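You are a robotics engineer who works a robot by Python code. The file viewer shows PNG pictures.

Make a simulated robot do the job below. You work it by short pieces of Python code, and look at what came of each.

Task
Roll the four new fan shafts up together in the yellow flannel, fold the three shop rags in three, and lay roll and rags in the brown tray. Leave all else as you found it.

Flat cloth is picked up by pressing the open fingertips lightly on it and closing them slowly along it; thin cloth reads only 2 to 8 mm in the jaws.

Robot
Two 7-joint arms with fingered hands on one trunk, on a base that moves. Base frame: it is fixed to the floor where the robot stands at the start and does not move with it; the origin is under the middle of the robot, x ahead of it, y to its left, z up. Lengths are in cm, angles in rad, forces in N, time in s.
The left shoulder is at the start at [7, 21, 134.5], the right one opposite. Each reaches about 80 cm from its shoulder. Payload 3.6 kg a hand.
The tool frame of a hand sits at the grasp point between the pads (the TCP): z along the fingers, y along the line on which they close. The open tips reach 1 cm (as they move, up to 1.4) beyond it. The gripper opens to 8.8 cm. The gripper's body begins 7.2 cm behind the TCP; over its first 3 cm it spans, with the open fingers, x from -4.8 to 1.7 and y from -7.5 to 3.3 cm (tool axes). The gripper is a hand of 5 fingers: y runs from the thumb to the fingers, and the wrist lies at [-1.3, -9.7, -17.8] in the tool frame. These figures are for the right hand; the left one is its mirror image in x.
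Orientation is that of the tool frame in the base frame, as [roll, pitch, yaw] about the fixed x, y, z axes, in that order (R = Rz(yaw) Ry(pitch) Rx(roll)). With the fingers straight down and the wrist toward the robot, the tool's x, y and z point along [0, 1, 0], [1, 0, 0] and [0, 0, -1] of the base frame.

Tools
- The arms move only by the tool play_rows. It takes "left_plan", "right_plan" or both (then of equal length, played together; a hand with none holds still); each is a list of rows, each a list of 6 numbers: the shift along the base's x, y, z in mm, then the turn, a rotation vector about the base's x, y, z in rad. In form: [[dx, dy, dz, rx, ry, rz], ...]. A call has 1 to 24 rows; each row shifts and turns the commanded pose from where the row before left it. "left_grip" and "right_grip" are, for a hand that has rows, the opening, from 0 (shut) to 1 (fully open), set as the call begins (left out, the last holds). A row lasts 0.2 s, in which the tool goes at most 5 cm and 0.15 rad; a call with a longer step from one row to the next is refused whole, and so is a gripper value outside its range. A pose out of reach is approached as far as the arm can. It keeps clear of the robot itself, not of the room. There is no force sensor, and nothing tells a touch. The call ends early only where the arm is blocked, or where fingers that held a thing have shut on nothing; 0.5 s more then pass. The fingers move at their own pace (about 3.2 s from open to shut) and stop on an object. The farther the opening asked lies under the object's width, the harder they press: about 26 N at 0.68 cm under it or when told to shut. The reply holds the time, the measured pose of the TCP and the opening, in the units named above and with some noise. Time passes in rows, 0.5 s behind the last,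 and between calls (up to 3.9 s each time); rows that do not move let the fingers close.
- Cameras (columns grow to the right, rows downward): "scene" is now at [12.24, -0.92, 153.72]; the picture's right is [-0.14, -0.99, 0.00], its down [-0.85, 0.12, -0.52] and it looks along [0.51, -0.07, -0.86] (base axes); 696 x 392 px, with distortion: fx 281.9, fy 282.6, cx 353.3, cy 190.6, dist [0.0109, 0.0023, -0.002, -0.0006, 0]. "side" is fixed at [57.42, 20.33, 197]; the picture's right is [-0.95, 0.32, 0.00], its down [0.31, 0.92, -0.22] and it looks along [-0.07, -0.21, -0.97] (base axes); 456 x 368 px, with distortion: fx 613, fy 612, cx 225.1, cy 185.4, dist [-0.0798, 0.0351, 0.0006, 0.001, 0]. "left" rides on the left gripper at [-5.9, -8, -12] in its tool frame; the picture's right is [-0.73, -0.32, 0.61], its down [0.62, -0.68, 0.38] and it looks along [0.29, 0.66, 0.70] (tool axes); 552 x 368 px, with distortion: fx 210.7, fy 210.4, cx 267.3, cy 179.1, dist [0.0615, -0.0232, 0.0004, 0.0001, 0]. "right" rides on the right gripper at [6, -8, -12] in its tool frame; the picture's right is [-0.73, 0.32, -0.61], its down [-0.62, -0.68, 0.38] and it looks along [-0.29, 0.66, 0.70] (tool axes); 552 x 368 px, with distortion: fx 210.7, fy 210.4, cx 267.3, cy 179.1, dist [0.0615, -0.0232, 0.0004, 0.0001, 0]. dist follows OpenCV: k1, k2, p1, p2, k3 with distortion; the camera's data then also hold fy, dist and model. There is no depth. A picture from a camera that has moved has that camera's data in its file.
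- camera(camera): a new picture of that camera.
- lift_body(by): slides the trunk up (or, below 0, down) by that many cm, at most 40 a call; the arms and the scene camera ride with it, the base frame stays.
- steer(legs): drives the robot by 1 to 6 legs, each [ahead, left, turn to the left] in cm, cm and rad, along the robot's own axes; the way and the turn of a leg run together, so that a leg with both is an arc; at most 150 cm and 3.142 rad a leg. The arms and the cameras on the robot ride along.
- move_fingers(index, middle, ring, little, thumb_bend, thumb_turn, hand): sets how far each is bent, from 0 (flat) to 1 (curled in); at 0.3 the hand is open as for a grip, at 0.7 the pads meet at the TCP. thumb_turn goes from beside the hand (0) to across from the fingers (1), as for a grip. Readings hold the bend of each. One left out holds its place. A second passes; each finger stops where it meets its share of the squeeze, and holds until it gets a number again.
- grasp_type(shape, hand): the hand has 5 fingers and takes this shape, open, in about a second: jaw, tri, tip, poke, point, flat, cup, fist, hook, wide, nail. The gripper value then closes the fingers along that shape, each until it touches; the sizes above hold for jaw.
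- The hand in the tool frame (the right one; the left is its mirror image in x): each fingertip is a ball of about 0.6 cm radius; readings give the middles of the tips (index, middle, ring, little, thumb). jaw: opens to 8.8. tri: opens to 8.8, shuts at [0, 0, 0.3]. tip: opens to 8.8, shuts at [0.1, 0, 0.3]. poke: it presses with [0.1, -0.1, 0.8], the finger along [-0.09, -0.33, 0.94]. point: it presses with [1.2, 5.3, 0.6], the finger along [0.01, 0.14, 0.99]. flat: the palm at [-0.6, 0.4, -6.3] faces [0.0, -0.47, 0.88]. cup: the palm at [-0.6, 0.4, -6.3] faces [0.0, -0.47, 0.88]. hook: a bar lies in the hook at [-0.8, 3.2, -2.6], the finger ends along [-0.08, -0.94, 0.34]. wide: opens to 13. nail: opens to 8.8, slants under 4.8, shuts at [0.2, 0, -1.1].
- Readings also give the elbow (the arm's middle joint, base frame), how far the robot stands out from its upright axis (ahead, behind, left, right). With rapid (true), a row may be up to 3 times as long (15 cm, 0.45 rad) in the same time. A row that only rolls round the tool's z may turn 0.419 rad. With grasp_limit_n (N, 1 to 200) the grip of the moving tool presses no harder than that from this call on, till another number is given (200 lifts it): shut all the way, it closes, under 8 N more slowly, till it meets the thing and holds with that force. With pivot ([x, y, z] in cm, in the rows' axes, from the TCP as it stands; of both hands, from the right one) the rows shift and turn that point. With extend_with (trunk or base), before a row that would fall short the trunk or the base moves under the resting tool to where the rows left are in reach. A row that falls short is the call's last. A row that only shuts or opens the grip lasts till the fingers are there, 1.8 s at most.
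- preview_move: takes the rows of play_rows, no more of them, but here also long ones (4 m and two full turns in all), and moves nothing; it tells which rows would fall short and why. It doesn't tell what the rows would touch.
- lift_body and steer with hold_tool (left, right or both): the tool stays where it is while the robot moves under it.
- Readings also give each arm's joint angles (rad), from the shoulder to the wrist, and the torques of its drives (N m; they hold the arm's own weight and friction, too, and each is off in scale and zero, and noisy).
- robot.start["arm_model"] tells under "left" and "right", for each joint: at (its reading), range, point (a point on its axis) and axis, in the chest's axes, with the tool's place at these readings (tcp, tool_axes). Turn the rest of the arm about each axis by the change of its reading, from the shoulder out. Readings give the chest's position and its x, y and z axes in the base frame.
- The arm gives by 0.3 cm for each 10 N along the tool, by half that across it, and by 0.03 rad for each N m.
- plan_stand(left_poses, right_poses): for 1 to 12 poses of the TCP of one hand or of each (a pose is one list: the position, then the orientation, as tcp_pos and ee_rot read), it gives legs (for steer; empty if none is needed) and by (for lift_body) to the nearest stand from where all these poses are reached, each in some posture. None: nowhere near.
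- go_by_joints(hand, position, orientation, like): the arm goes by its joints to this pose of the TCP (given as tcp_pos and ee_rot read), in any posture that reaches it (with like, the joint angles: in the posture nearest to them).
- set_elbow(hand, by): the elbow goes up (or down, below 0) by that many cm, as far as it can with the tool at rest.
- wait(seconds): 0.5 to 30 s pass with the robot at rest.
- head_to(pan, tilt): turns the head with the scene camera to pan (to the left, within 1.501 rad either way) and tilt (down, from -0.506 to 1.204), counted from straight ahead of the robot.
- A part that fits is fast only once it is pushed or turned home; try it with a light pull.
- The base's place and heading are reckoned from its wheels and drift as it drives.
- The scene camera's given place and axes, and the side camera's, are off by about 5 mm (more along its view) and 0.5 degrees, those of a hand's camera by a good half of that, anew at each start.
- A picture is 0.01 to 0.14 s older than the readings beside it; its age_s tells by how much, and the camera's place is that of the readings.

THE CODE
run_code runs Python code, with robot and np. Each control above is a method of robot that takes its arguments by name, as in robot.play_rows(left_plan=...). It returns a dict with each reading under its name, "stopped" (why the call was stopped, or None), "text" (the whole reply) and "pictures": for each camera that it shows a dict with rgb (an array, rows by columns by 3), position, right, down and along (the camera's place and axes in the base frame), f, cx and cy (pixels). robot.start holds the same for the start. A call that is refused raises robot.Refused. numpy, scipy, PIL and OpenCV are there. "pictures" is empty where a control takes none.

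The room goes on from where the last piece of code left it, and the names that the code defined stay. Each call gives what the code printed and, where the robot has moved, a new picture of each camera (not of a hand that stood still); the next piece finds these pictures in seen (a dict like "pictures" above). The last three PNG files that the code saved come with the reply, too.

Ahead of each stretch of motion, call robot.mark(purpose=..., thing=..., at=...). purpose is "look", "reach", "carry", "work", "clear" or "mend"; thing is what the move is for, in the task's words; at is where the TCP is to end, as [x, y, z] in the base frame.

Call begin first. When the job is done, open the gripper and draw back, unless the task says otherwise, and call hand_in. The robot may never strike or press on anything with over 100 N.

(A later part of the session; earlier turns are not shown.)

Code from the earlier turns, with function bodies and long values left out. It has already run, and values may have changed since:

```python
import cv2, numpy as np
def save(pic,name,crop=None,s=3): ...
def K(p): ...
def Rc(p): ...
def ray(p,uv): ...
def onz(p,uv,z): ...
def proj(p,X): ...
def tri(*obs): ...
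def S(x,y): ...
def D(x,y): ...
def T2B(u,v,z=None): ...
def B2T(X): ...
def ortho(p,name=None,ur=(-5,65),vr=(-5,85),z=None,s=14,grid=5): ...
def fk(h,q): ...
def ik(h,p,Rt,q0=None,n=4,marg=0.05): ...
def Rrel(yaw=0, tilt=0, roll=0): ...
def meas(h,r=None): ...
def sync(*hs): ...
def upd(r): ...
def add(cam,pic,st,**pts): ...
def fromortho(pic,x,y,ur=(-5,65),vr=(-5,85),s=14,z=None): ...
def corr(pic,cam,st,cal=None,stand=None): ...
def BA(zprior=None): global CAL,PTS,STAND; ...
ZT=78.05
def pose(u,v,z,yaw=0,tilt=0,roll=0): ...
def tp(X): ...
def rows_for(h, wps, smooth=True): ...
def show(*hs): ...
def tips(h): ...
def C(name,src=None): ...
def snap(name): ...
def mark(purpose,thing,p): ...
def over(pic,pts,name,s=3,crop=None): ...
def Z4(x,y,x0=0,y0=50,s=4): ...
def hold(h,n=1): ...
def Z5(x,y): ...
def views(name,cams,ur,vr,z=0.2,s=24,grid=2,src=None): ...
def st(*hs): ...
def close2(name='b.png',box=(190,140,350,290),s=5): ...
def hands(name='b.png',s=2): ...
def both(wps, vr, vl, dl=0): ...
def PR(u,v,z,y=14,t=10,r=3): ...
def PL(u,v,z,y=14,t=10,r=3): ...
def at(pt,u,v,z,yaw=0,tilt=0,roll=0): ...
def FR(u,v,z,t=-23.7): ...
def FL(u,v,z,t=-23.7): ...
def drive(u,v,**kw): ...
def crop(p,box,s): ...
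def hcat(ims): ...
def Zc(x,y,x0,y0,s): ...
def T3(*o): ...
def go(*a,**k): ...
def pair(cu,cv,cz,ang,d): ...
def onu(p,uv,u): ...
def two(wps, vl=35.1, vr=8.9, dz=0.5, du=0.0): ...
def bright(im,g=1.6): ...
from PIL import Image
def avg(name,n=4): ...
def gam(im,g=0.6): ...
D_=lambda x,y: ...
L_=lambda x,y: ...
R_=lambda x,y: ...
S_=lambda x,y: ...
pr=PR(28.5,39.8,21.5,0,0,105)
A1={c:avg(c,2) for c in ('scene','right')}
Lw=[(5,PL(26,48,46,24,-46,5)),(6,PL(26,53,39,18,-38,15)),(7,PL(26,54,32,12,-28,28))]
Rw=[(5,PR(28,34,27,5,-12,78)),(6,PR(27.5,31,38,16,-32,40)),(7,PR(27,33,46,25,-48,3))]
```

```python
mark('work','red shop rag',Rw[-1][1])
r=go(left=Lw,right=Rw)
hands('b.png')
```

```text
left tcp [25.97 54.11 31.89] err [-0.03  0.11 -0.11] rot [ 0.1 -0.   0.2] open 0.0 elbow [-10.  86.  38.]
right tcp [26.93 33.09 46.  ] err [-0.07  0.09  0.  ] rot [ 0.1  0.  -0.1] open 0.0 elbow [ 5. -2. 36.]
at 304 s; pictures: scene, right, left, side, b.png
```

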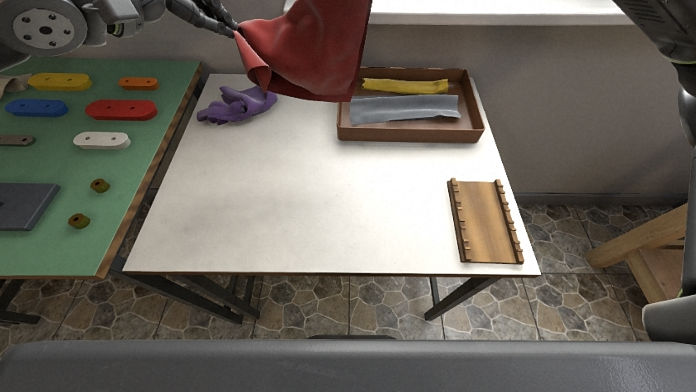

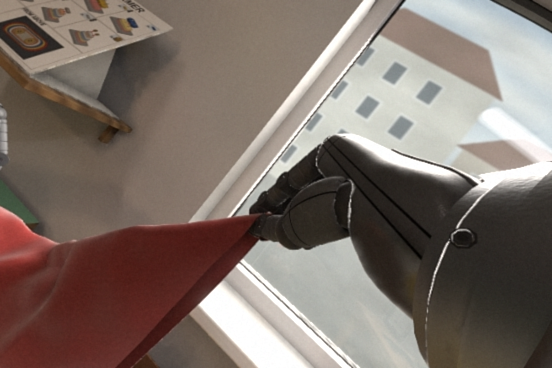

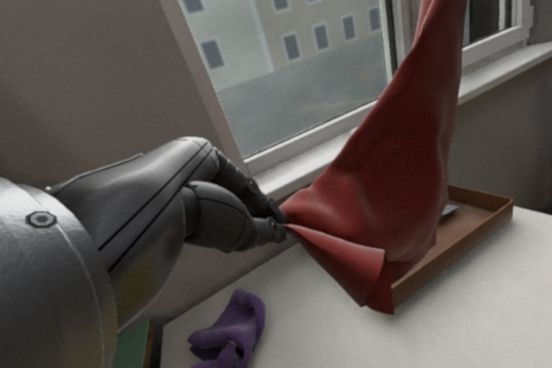

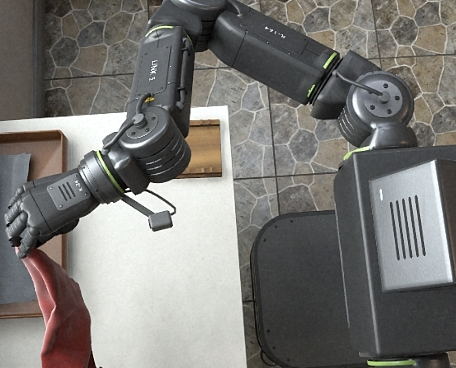

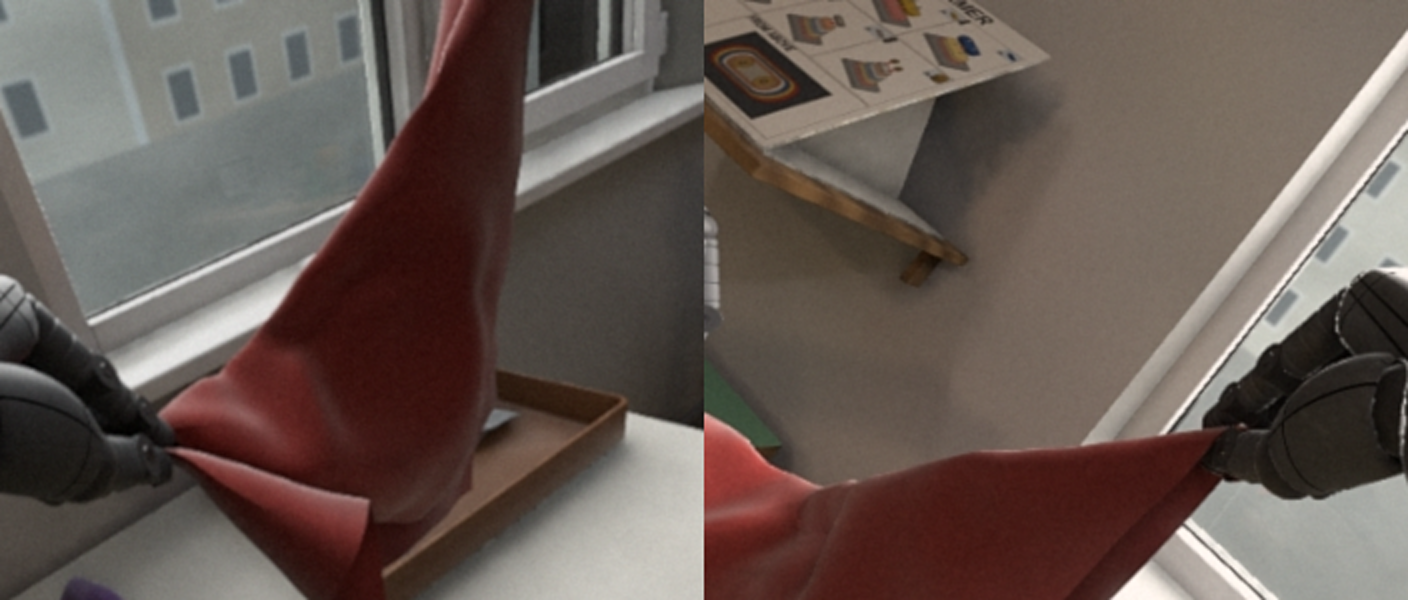

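```python
pl=PL(26,53,23,0,0,85)
mark('reach','red shop rag',pl)
r=go(left=[(5,PL(26,54.5,30.5,11,-26,31)),(5,PL(26,55.5,26.5,5,-12,58)),(5,pl)],right=[(5,PR(27,33.5,46.5,25,-48,3)),(7,PR(27,36,48,25,-48,3)),(3,PR(27,36,48,25,-48,3))],lg=4.8)
A1={c:avg(c,3) for c in ('scene','side','left')}
Image.fromarray(gam(crop(A1['left'],(252,60,552,330),4))).save('a.png')
Image.fromarray(hcat([gam(crop(A1['scene'],(275,0,415,130),6)),gam(crop(A1['side'],(0,240,130,368),6))])).save('b.png')
```

```text
left tcp [25.93 53.1  22.92] err [-0.07  0.1  -0.08] rot [ 0.1  0.3 -0. ] open 4.97 elbow [-10.  84.  26.]
right tcp [26.95 36.12 47.99] err [-0.05  0.12 -0.01] rot [ 0.1  0.  -0.1] open 0.0 elbow [ 6.  1. 38.]
at 309 s; pictures: scene, right, left, side, a.png, b.png
```

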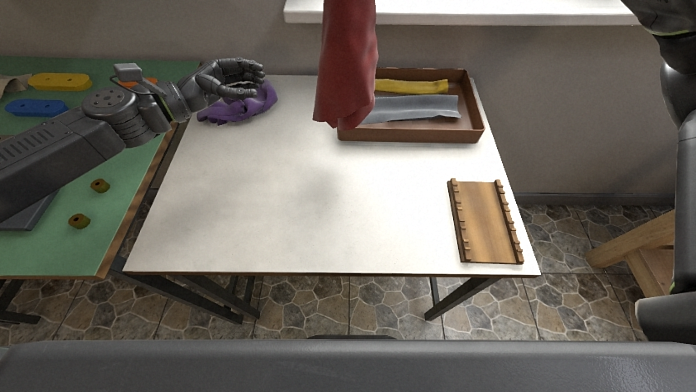

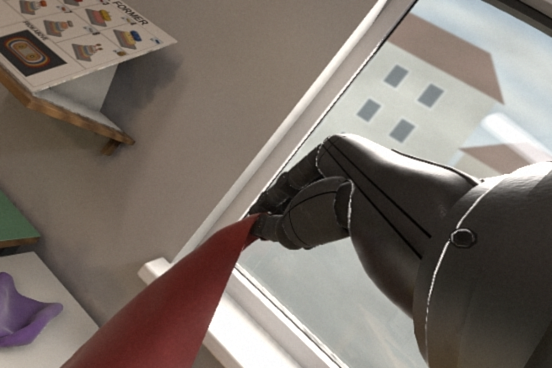

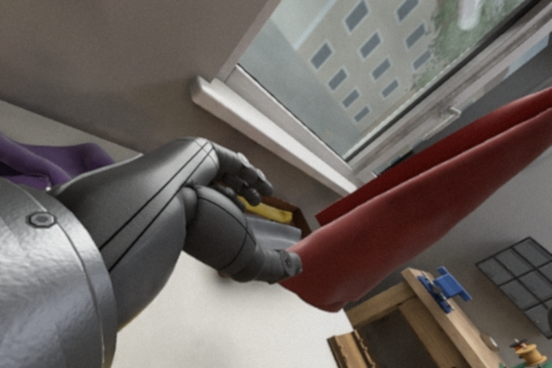

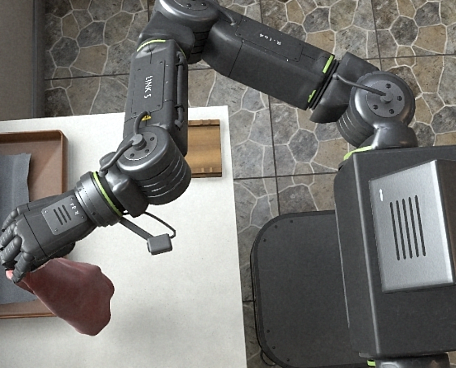

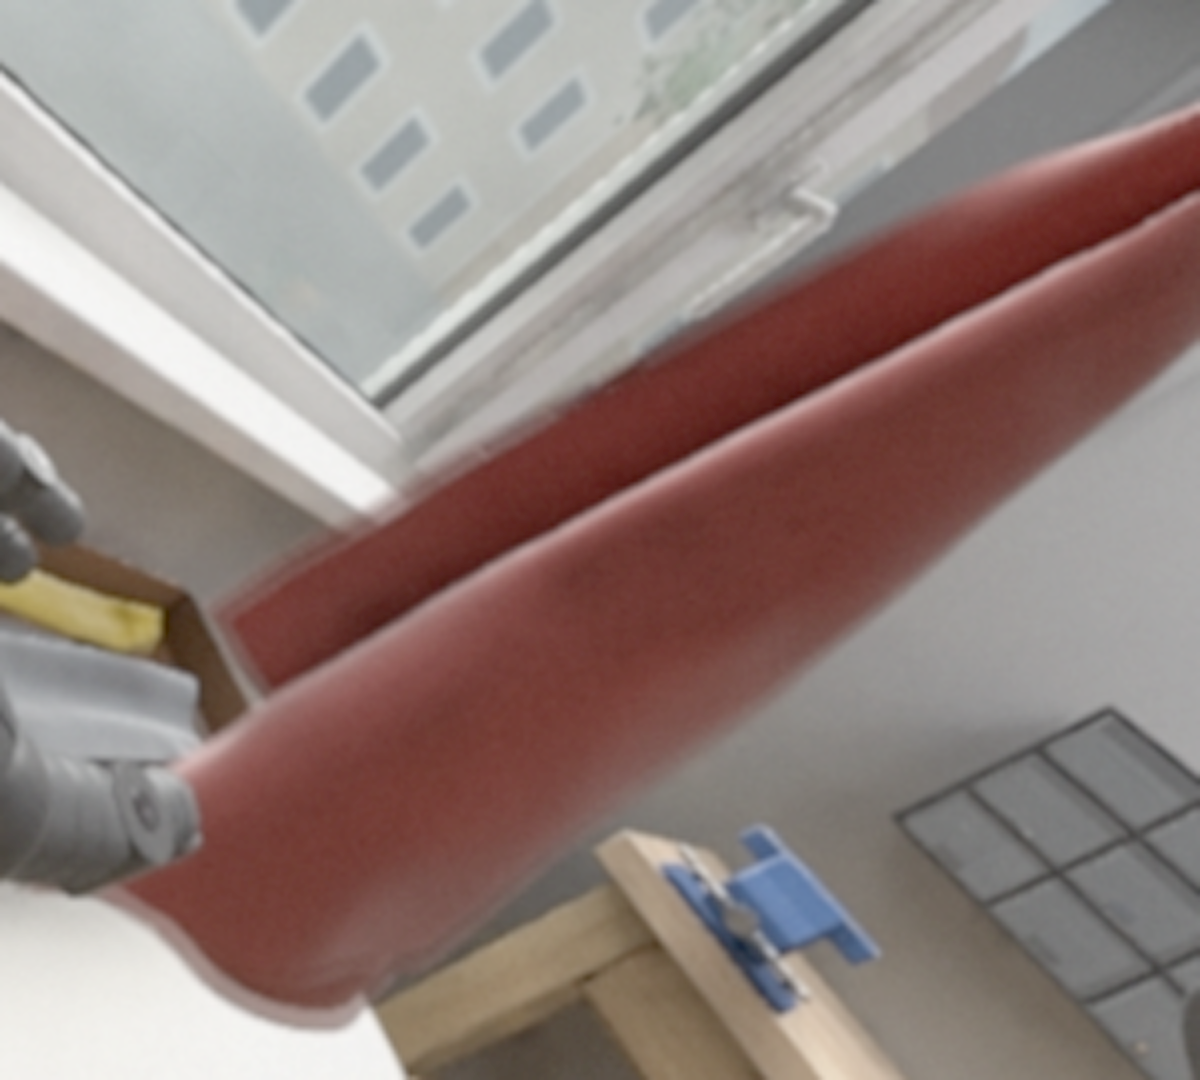

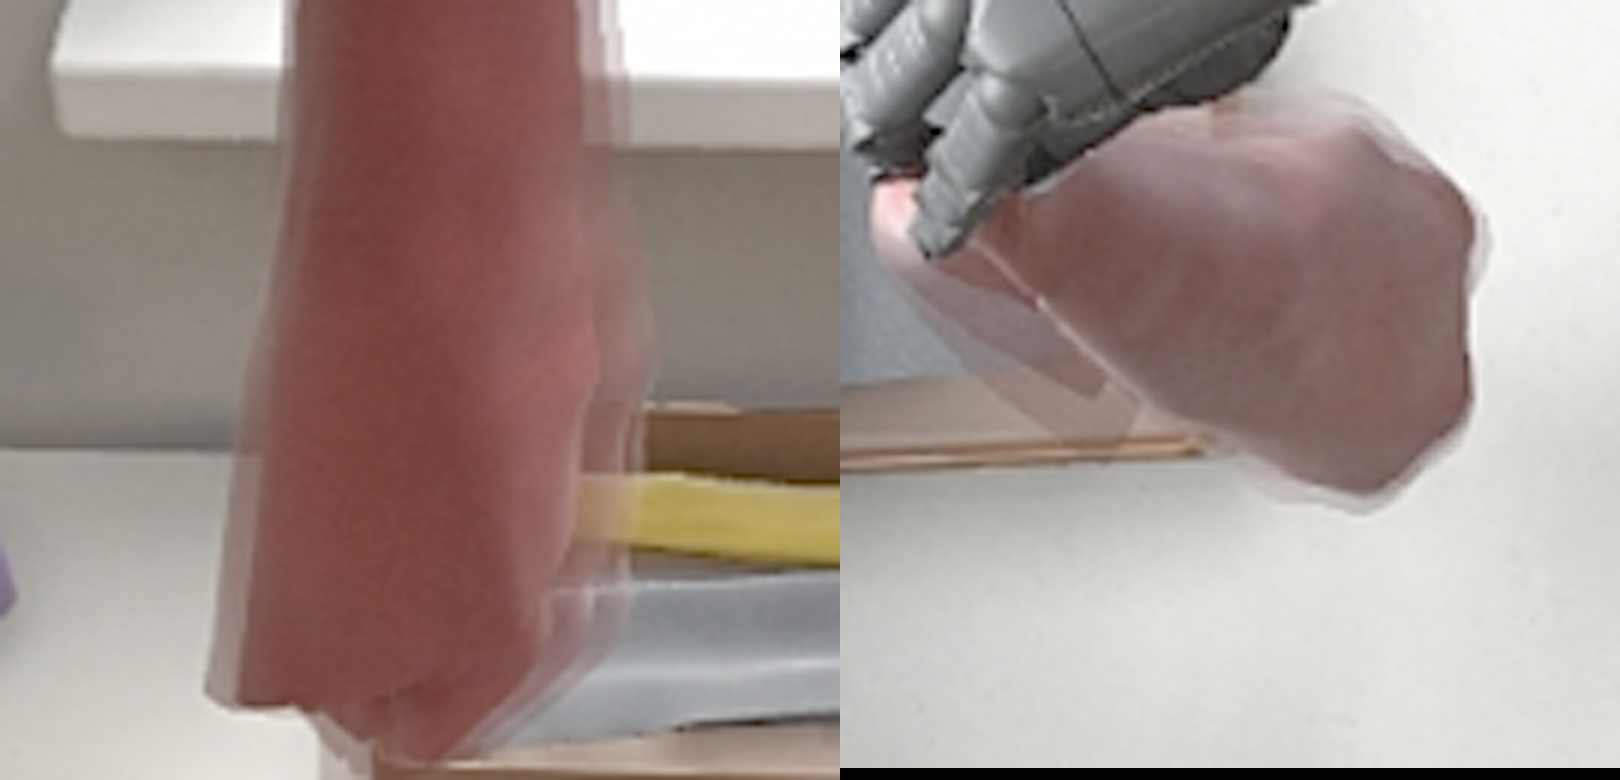

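```python
A1={c:avg(c,3) for c in ('scene','side','left','right')}
Image.fromarray(gam(crop(A1['left'],(252,60,552,330),4))).save('a.png')
Image.fromarray(hcat([gam(crop(A1['scene'],(275,0,415,140),6)),gam(crop(A1['side'],(0,240,130,368),6))])).save('b.png')
```

```text
at 314 s; pictures: a.png, b.png
```

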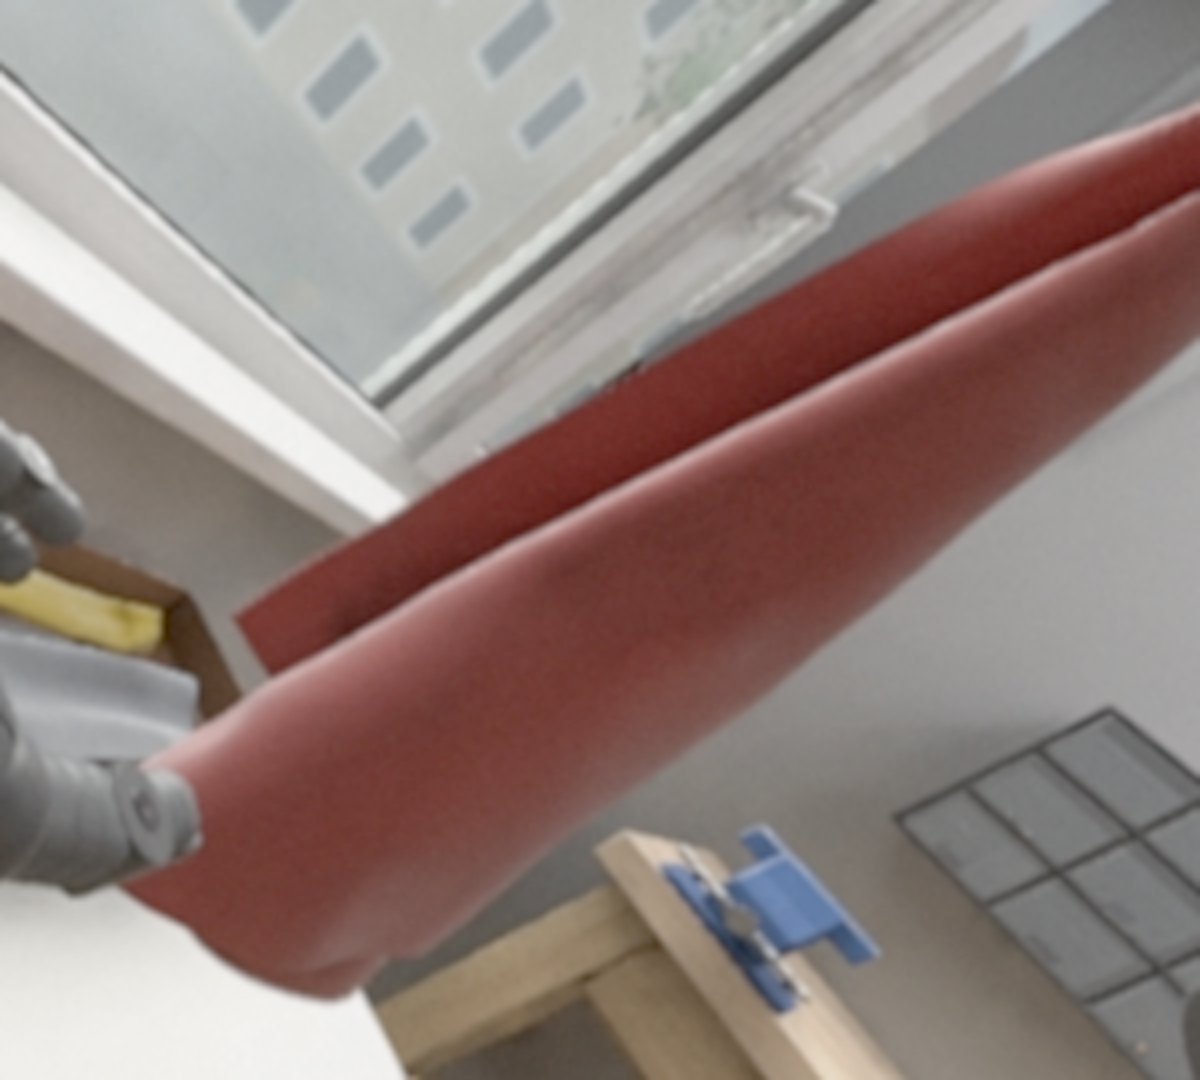

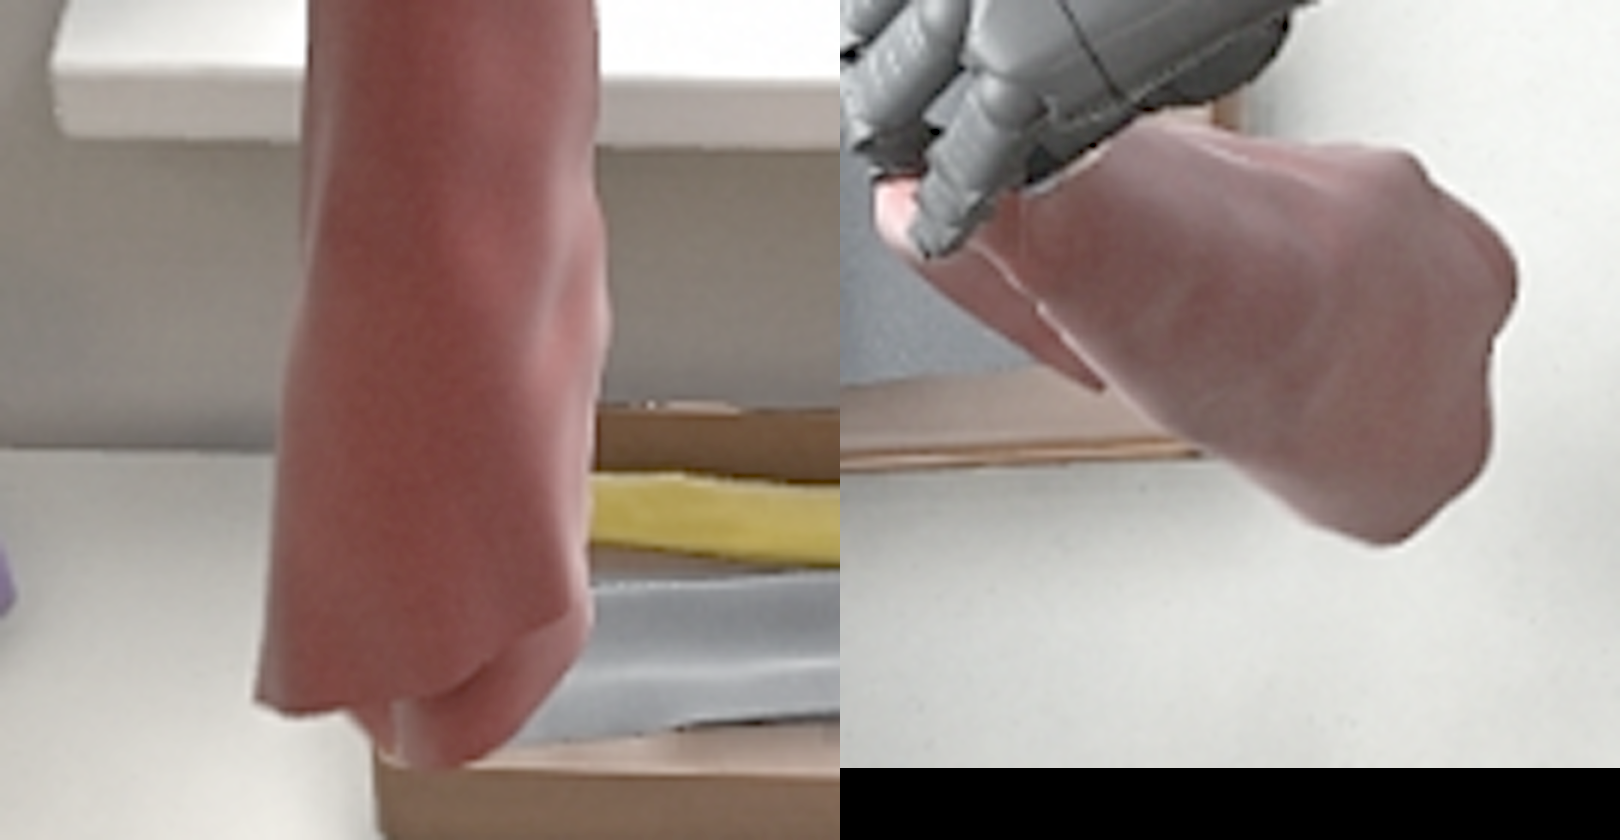

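```python
L_=lambda x,y:(A1['left'],Zc(x,y,252,60,4)); S_=lambda x,y:(A1['scene'],Zc(x,y,275,0,6)); D_=lambda x,y:(A1['side'],Zc(x-840,y,0,240,6))
g=np.array([27,36.1,48])
for obs in [(L_(235,618),D_(1103,392)),(S_(568,612),L_(420,955)),(S_(568,612),D_(1415,160)),(S_(258,697),D_(1385,545)),(S_(258,697),L_(130,790)),(L_(335,997),D_(1515,285)),(L_(335,997),S_(430,697))]:
    c=T3(*obs);print('  d',np.linalg.norm(c-g))
c4=T3(L_(235,618),D_(1103,392))
print(proj(A1['scene'],T2B(c4[0],c4[1],ZT+c4[2])))
Image.fromarray(gam(crop(A1['right'],(0,150,330,368),4))).save('c.png')
```

```text
[32.21 38.94 20.4 ] [0.06, 0.06]
  d 28.230823352376436
[23.03 33.45 19.36] [1.59, 1.59]
  d 29.034856898304348
[23.5  33.27 20.99] [0.12, 0.12]
  d 27.381918545972194
[25.87 43.1  15.47] [0.28, 0.28]
  d 33.294910021051784
[27.3  42.82 15.43] [0.91, 0.91]
  d 33.256857805062765
[21.81 36.54 16.19] [0.0, 0.0]
  d 32.23404378221263
[22.34 37.45 17.49] [1.03, 1.03]
  d 30.893759379820306
[32.21 38.94 20.4 ] [0.06, 0.06]
[[337.46  72.95]]
at 314 s; pictures: c.png
```

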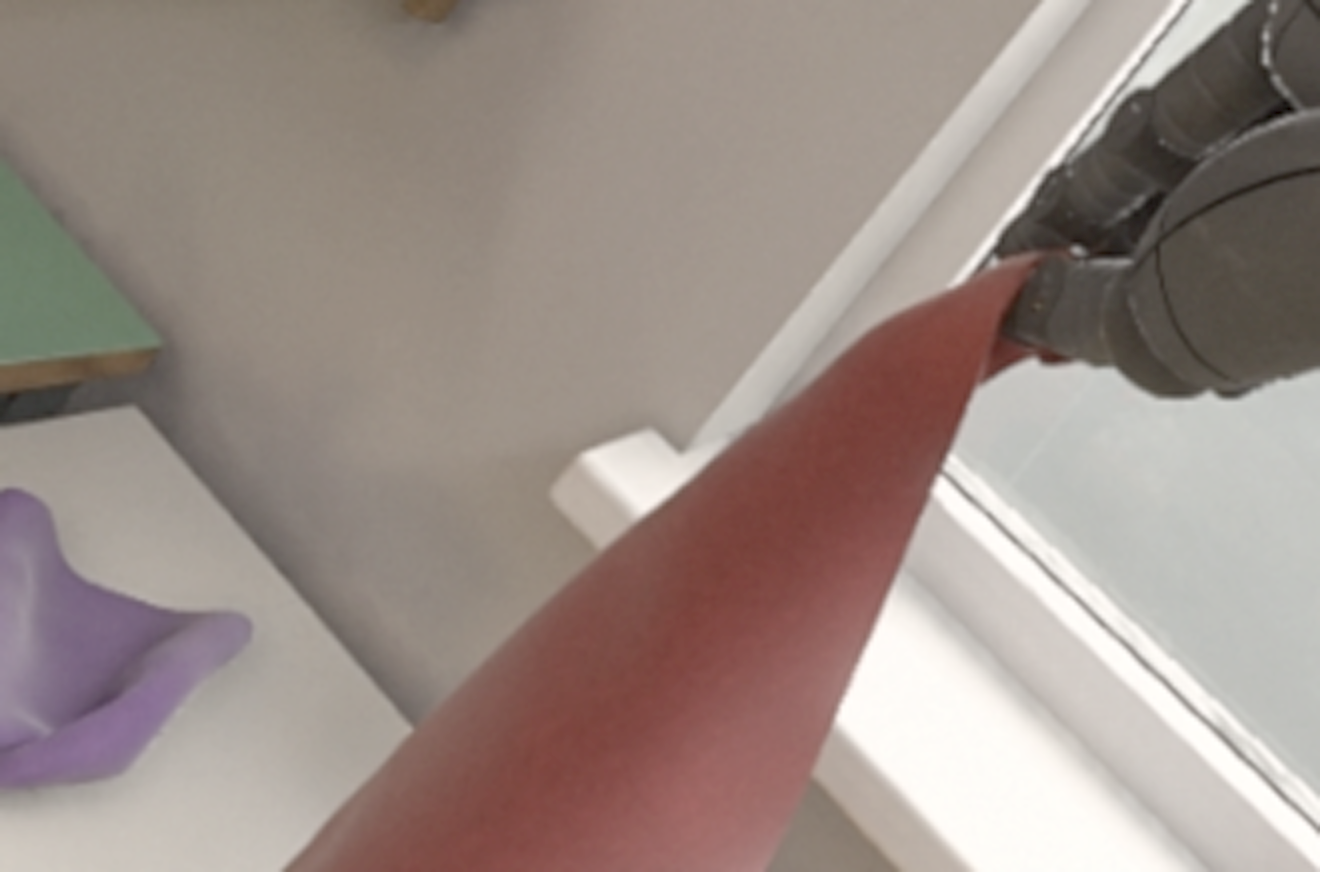

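```python
def onplane(pic,uv,p,n):
    o,d=ray(pic,uv);o_=tp(o);d_=tp(o+d)-o_;t=((p-o_)@n)/(d_@n);return o_+d_*t
eu=T3(L_(700,345),D_(960,300))
# fit edge: intersect left rays with plane of side-cam edge
def plane_of(pic,uv1,uv2):
    o,d1=ray(pic,uv1);_,d2=ray(pic,uv2);o_=tp(o);a=tp(o+d1)-o_;b=tp(o+d2)-o_;n=np.cross(a,b);return o_,n/np.linalg.norm(n)
o_,n_=plane_of(A1['side'],D_(1103,392)[1],D_(1000,335)[1])
for q in [(330,555),(480,462),(700,345)]: print(onplane(*L_(*q),o_,n_))
e=onplane(*L_(480,462),o_,n_)-c4;e/=np.linalg.norm(e);print(e)
b=onplane(*L_(270,675),c4,e);print(b,(b-c4)/np.linalg.norm(b-c4))
print(tp(A1['left']['position']))
for y in (10,20,30):
    go(left=[(8,PL(33.5,43,21.6,y,0,85)),(4,PL(31.7,37.6,21.6,y,0,85))],preview=True)
```

```text
[30.88 37.43 35.91] [0.02, 0.02]
[32.25 38.36 24.28]
[31.85 37.9  29.69]
[30.72 37.81 35.83]
[-0.04 -0.11  0.99]
[30.12 38.39 20.26] [-0.96 -0.26 -0.07]
[18.19 64.47 30.04]
every row is in reach
left fingertips at the last pose, as now bent (base frame): [[85.6, 5.8, 100.0], [85.7, 5.9, 98.6], [86.0, 6.3, 97.2], [86.5, 7.3, 96.0], [80.1, 8.5, 99.5]]
every row is in reach
left fingertips at the last pose, as now bent (base frame): [[85.3, 5.4, 100.0], [85.3, 5.5, 98.6], [85.7, 5.8, 97.2], [86.4, 6.7, 96.0], [80.3, 8.9, 99.5]]
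every row is in reach
left fingertips at the last pose, as now bent (base frame): [[84.9, 5.0, 100.0], [85.0, 5.1, 98.6], [85.4, 5.4, 97.2], [86.3, 6.1, 96.0], [80.6, 9.4, 99.5]]
at 316 s; pictures: scene, side
```

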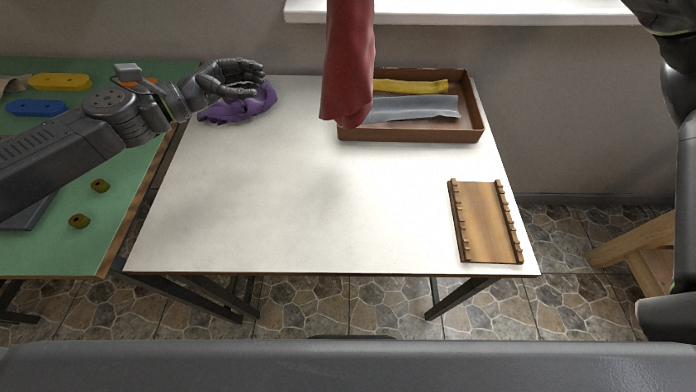

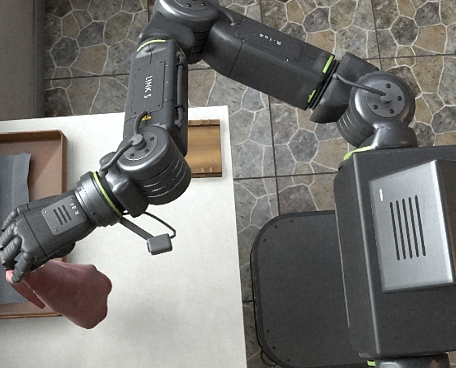

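```python
pl=PL(32.5,45.6,21.6,22,0,85); pr=PR(27,36,48,50,-48,3)
r=go(left=[(8,pl)],right=[(6,pr),(2,pr)],preview=True)
assert 'every row' in r['text']
mark('reach','red shop rag',pl)
r=go(left=[(8,pl)],right=[(6,pr),(2,pr)])
```

```text
every row is in reach
left fingertips at the last pose, as now bent (base frame): [[88.0, 12.8, 100.0], [88.1, 12.9, 98.6], [88.5, 13.3, 97.3], [89.2, 14.1, 96.0], [83.2, 16.6, 99.5]]
right fingertips at the last pose, as now bent (base frame): [[78.1, 7.8, 126.0], [78.9, 6.4, 125.7], [79.5, 5.2, 125.8], [79.7, 3.7, 126.6], [77.9, 7.0, 125.4]]
left tcp [32.47 45.72 21.51] err [-0.03  0.12 -0.09] rot [-0.   0.2  0.2] open 4.97 elbow [ 2. 74. 21.]
right tcp [26.94 35.98 48.  ] err [-0.06 -0.02  0.  ] rot [-0.2 -0.1 -0.2] open 0.0 elbow [ 5. -2. 37.]
at 319 s; pictures: scene, right, left, side
```

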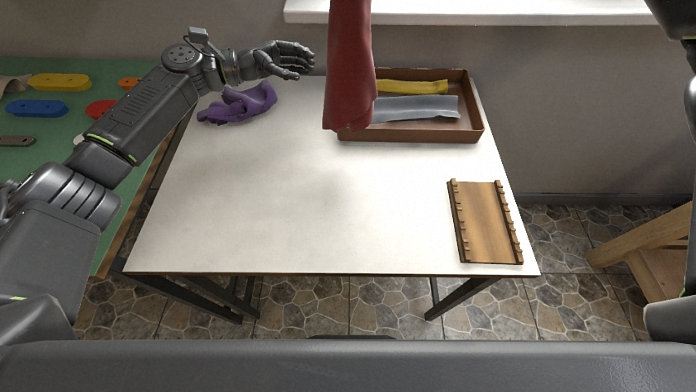

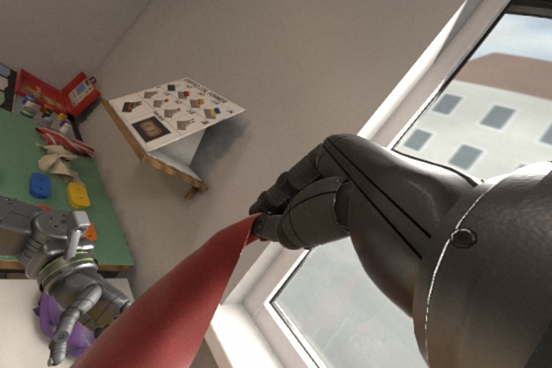

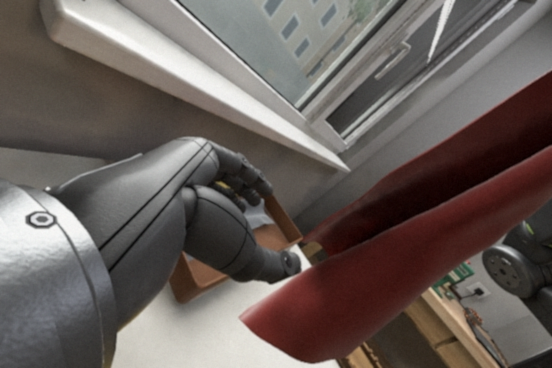

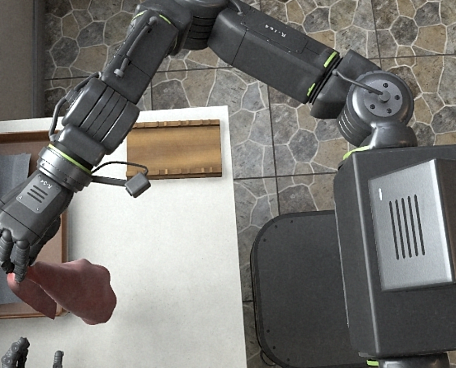

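```python
A1={c:avg(c,3) for c in ('scene','side','left')}
Image.fromarray(gam(crop(A1['left'],(222,60,522,330),4))).save('a.png')
Image.fromarray(hcat([gam(crop(A1['scene'],(255,0,395,140),6)),gam(crop(A1['side'],(0,240,130,368),6))])).save('b.png')
```

```text
at 320 s; pictures: a.png, b.png
```

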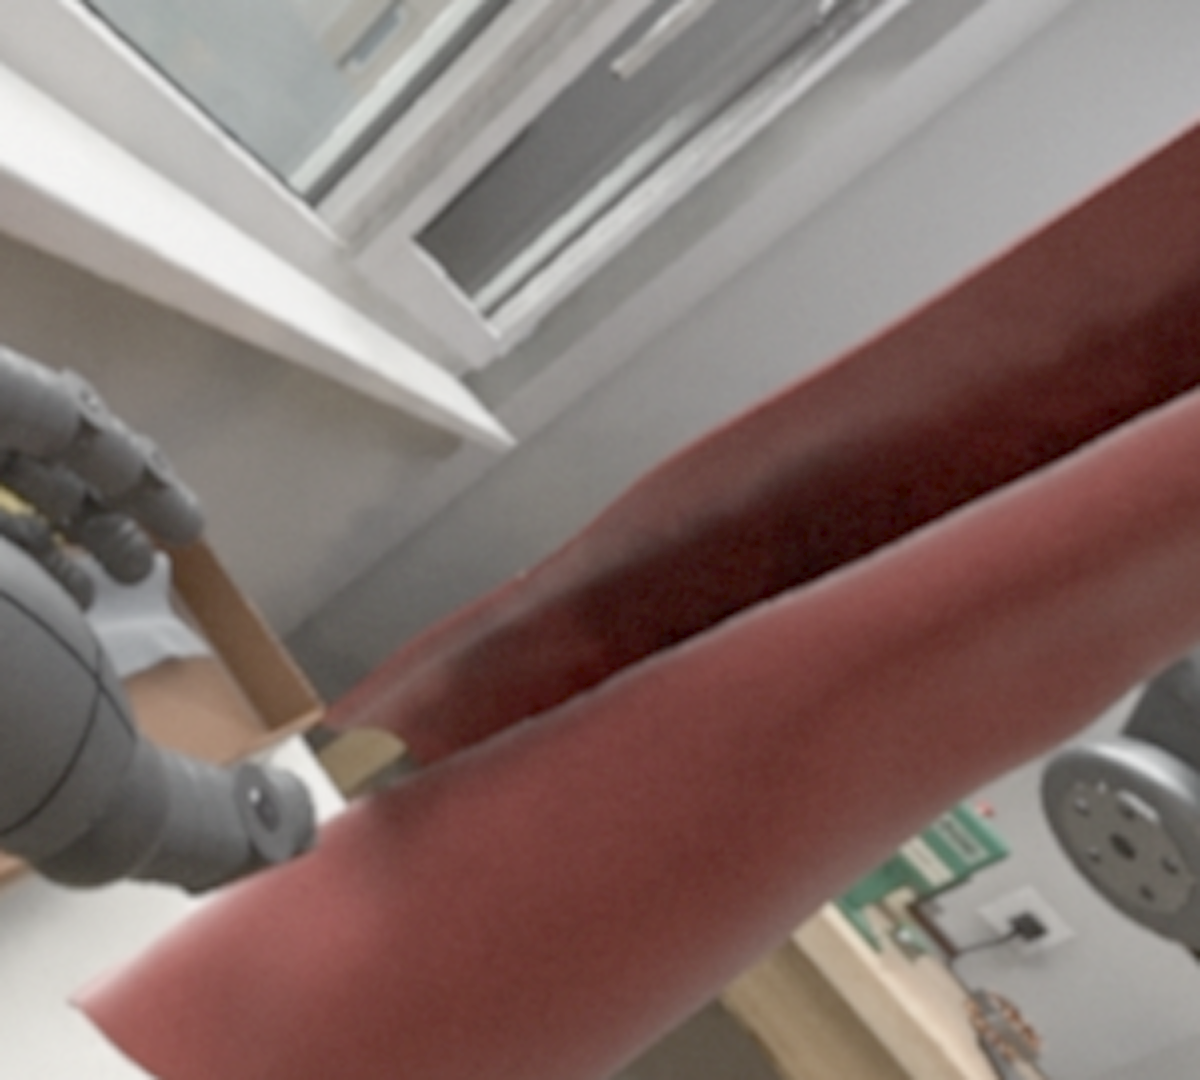

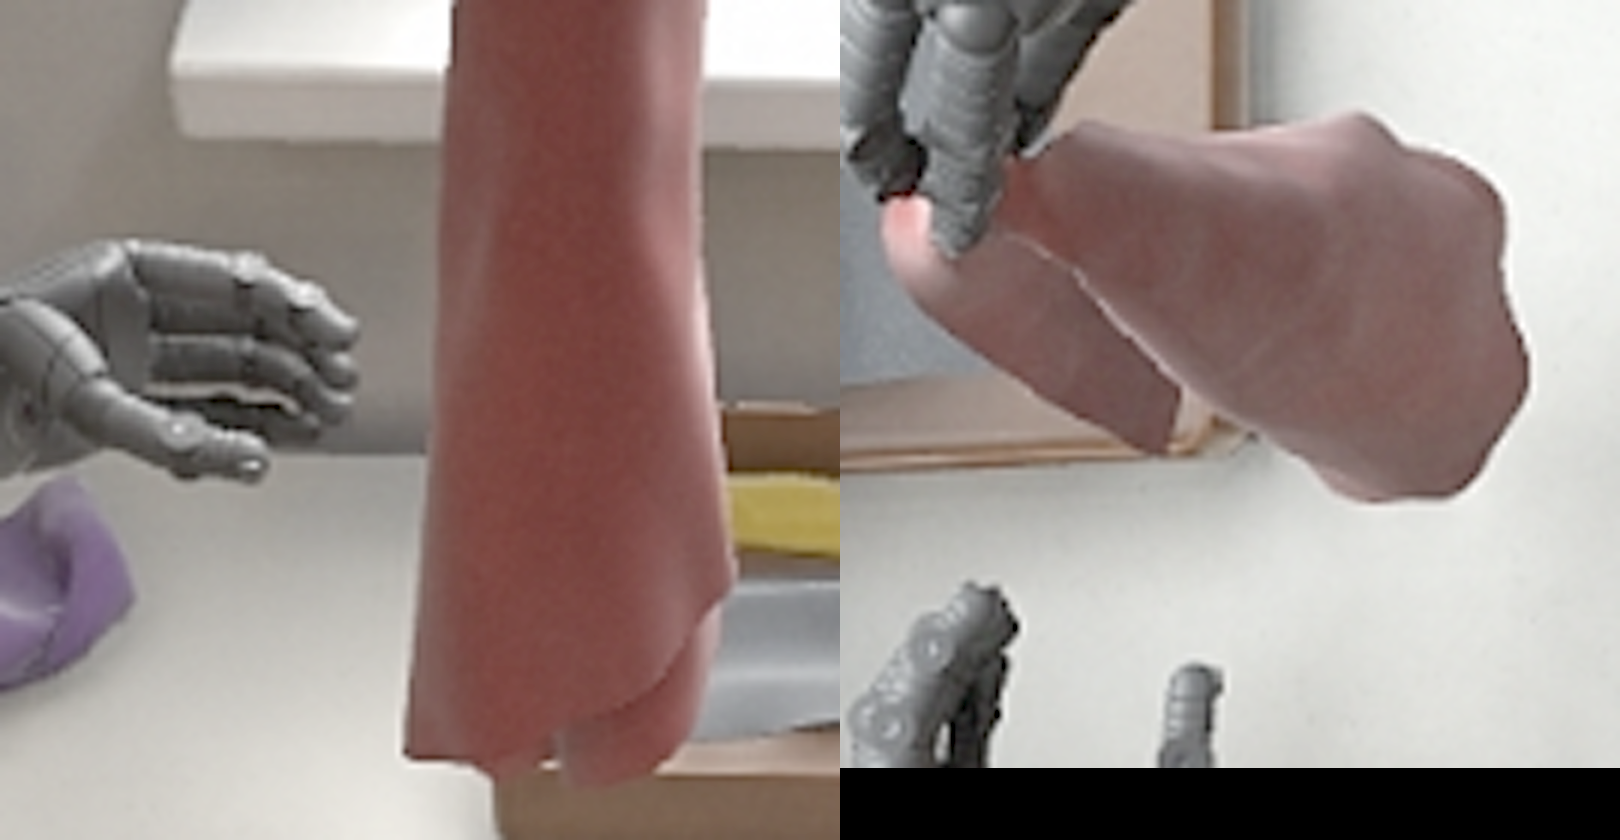

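```python
L_=lambda x,y:(A1['left'],Zc(x,y,222,60,4)); S_=lambda x,y:(A1['scene'],Zc(x,y,255,0,6))
c4=T3(L_(322,722),D_(1167,456))
T3(L_(395,735),D_(1180,390))
T3(L_(72,1003),S_(403,755))
print(onplane(*D_(1250,432),np.array([0,0,21.]),np.array([0,0,1.])))
print(onplane(*D_(1320,470),np.array([0,0,17.]),np.array([0,0,1.])))
print(np.linalg.norm(c4-np.array([27,36,48])))
Image.fromarray(gam(crop(A1['left'],(270,200,370,280),10),.5)).save('a.png')
```

```text
[30.49 40.71 20.37] [0.01, 0.01]
[29.63 39.07 21.07] [0.26, 0.26]
[28.51 42.25 11.04] [0.5, 0.5]
[28.09 40.25 21.  ]
[27.19 41.26 17.  ]
28.243900922565345
at 320 s; pictures: a.png
```

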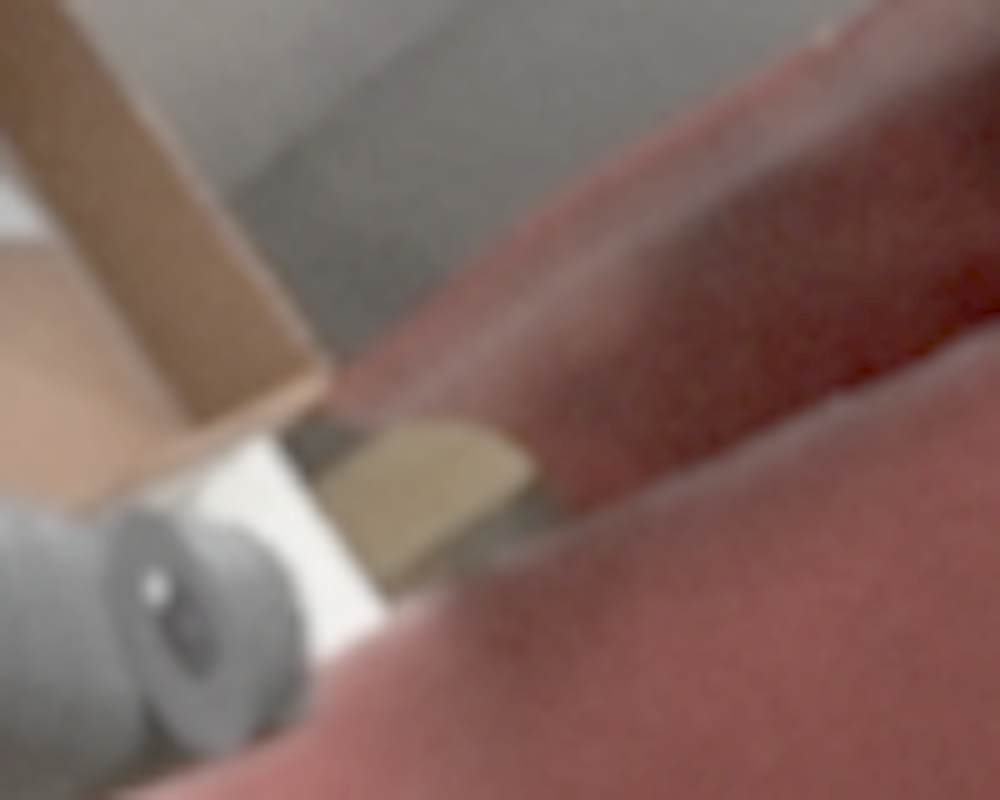

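```python
pl=PL(30.9,39.25,21.7,16,0,85)
mark('reach','red shop rag',pl)
r=go(left=[(6,pl)],lg=3.0)
p=snap('left');im1=gam(crop(p,(222,140,402,320),4))
im3=gam(crop(snap('side'),(0,260,130,368),6))
r=go(left=hold('left',6),lg=0,grasp_limit_n=7)
p=snap('left');im2=gam(crop(p,(222,140,402,320),4))
Image.fromarray(hcat([im1,im2])).save('a.png')
Image.fromarray(hcat([im3,gam(crop(snap('side'),(0,260,130,368),6))])).save('b.png')
st('left')
```

```text
left tcp [30.86 39.38 21.59] err [-0.04  0.13 -0.11] rot [0.1 0.3 0.3] open 3.17 elbow [ 1. 74. 20.]
left tcp [30.85 39.36 21.59] err [-0.05  0.11 -0.11] rot [0.1 0.3 0.2] open 0.0 elbow [ 1. 74. 20.]
left tips [[31.08, 38.79, 22.19], [30.85, 38.9, 20.69], [30.76, 39.6, 19.24], [31.26, 40.55, 18.07], [30.25, 39.12, 21.67]] tq [12.37, 1.56, 5.41, 2.54, 0.47, 0.24, -0.03]
at 325 s; pictures: scene, left, side, a.png, b.png
```

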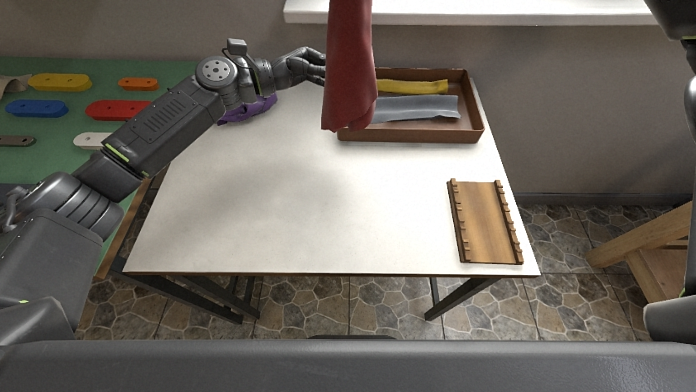

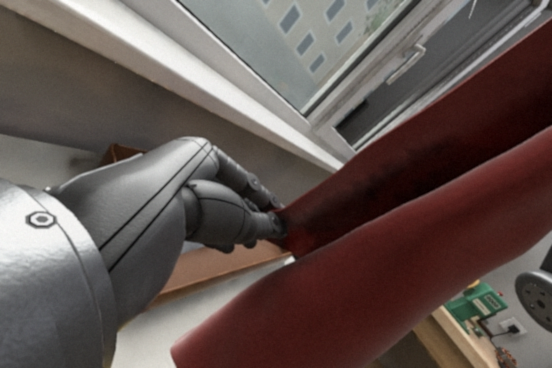

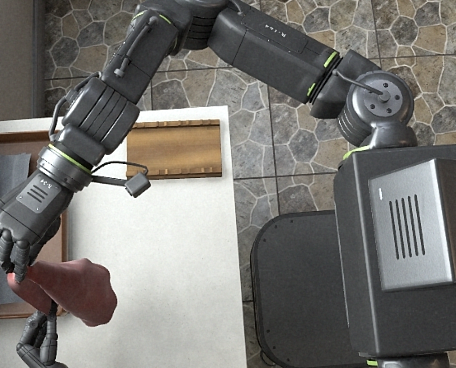

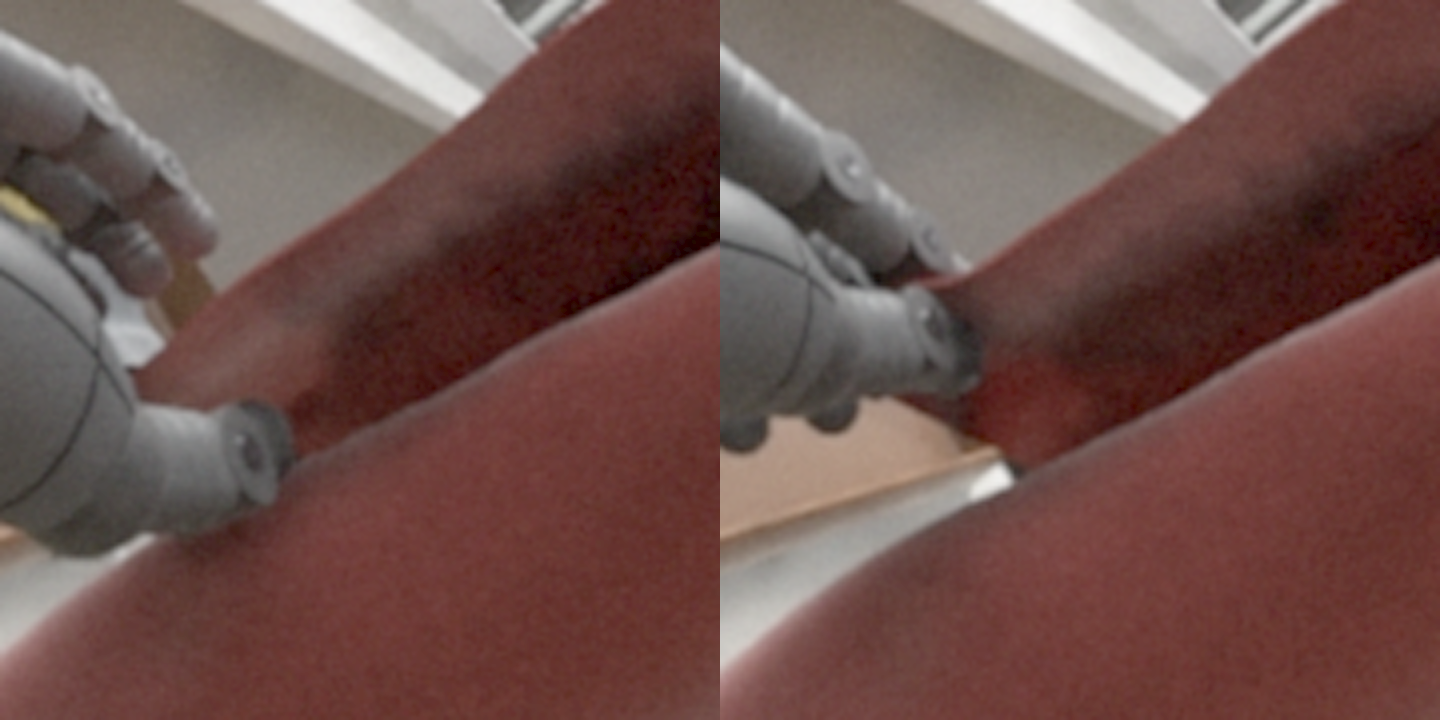

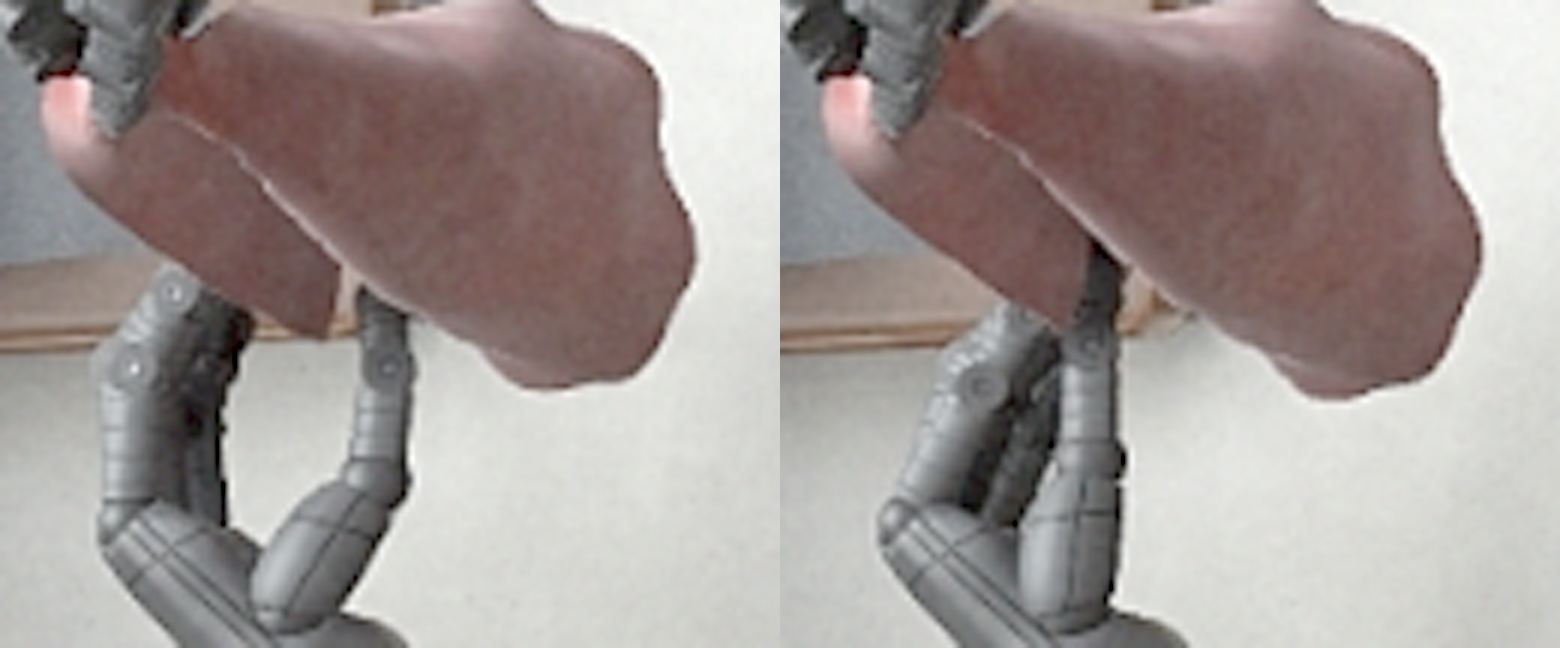

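```python
W=[(6,pair(29,37.3,35.5,-56,25.8),(14,-13,60),(36,-45,5)),(5,pair(28,36.6,36.7,-28,25.6),(12,-27,35),(22,-42,8)),(6,pair(27,36,38,0,25.6),(10,-40,10),(10,-40,10))]
Lw=[(n,PL(*p[0],*a)) for n,p,a,b in W];Rw=[(n,PR(*p[1],*b)) for n,p,a,b in W]
r=go(left=Lw,right=Rw,preview=True);assert 'every row' in r['text']
mark('work','red shop rag',Lw[-1][1])
r=go(left=Lw,right=Rw)
close2('a.png',(150,140,350,330),4)
```

```text
every row is in reach
left fingertips at the last pose, as now bent (base frame): [[81.5, 18.6, 116.0], [82.1, 20.0, 115.5], [82.5, 21.5, 115.6], [82.7, 22.9, 116.2], [81.2, 19.4, 115.3]]
right fingertips at the last pose, as now bent (base frame): [[75.3, -4.7, 116.0], [75.0, -6.3, 115.5], [74.9, -7.6, 115.6], [74.3, -9.0, 116.3], [74.6, -5.3, 115.4]]
left tcp [26.97 48.93 37.88] err [-0.03  0.13 -0.12] rot [-0.1  0.1 -0.1] open 0.0 elbow [-3. 82. 36.]
right tcp [26.98 23.23 37.98] err [-0.02  0.03 -0.02] rot [-0.4  0.  -0.3] open 0.0 elbow [-1. -9. 33.]
at 329 s; pictures: scene, right, left, side, a.png
```

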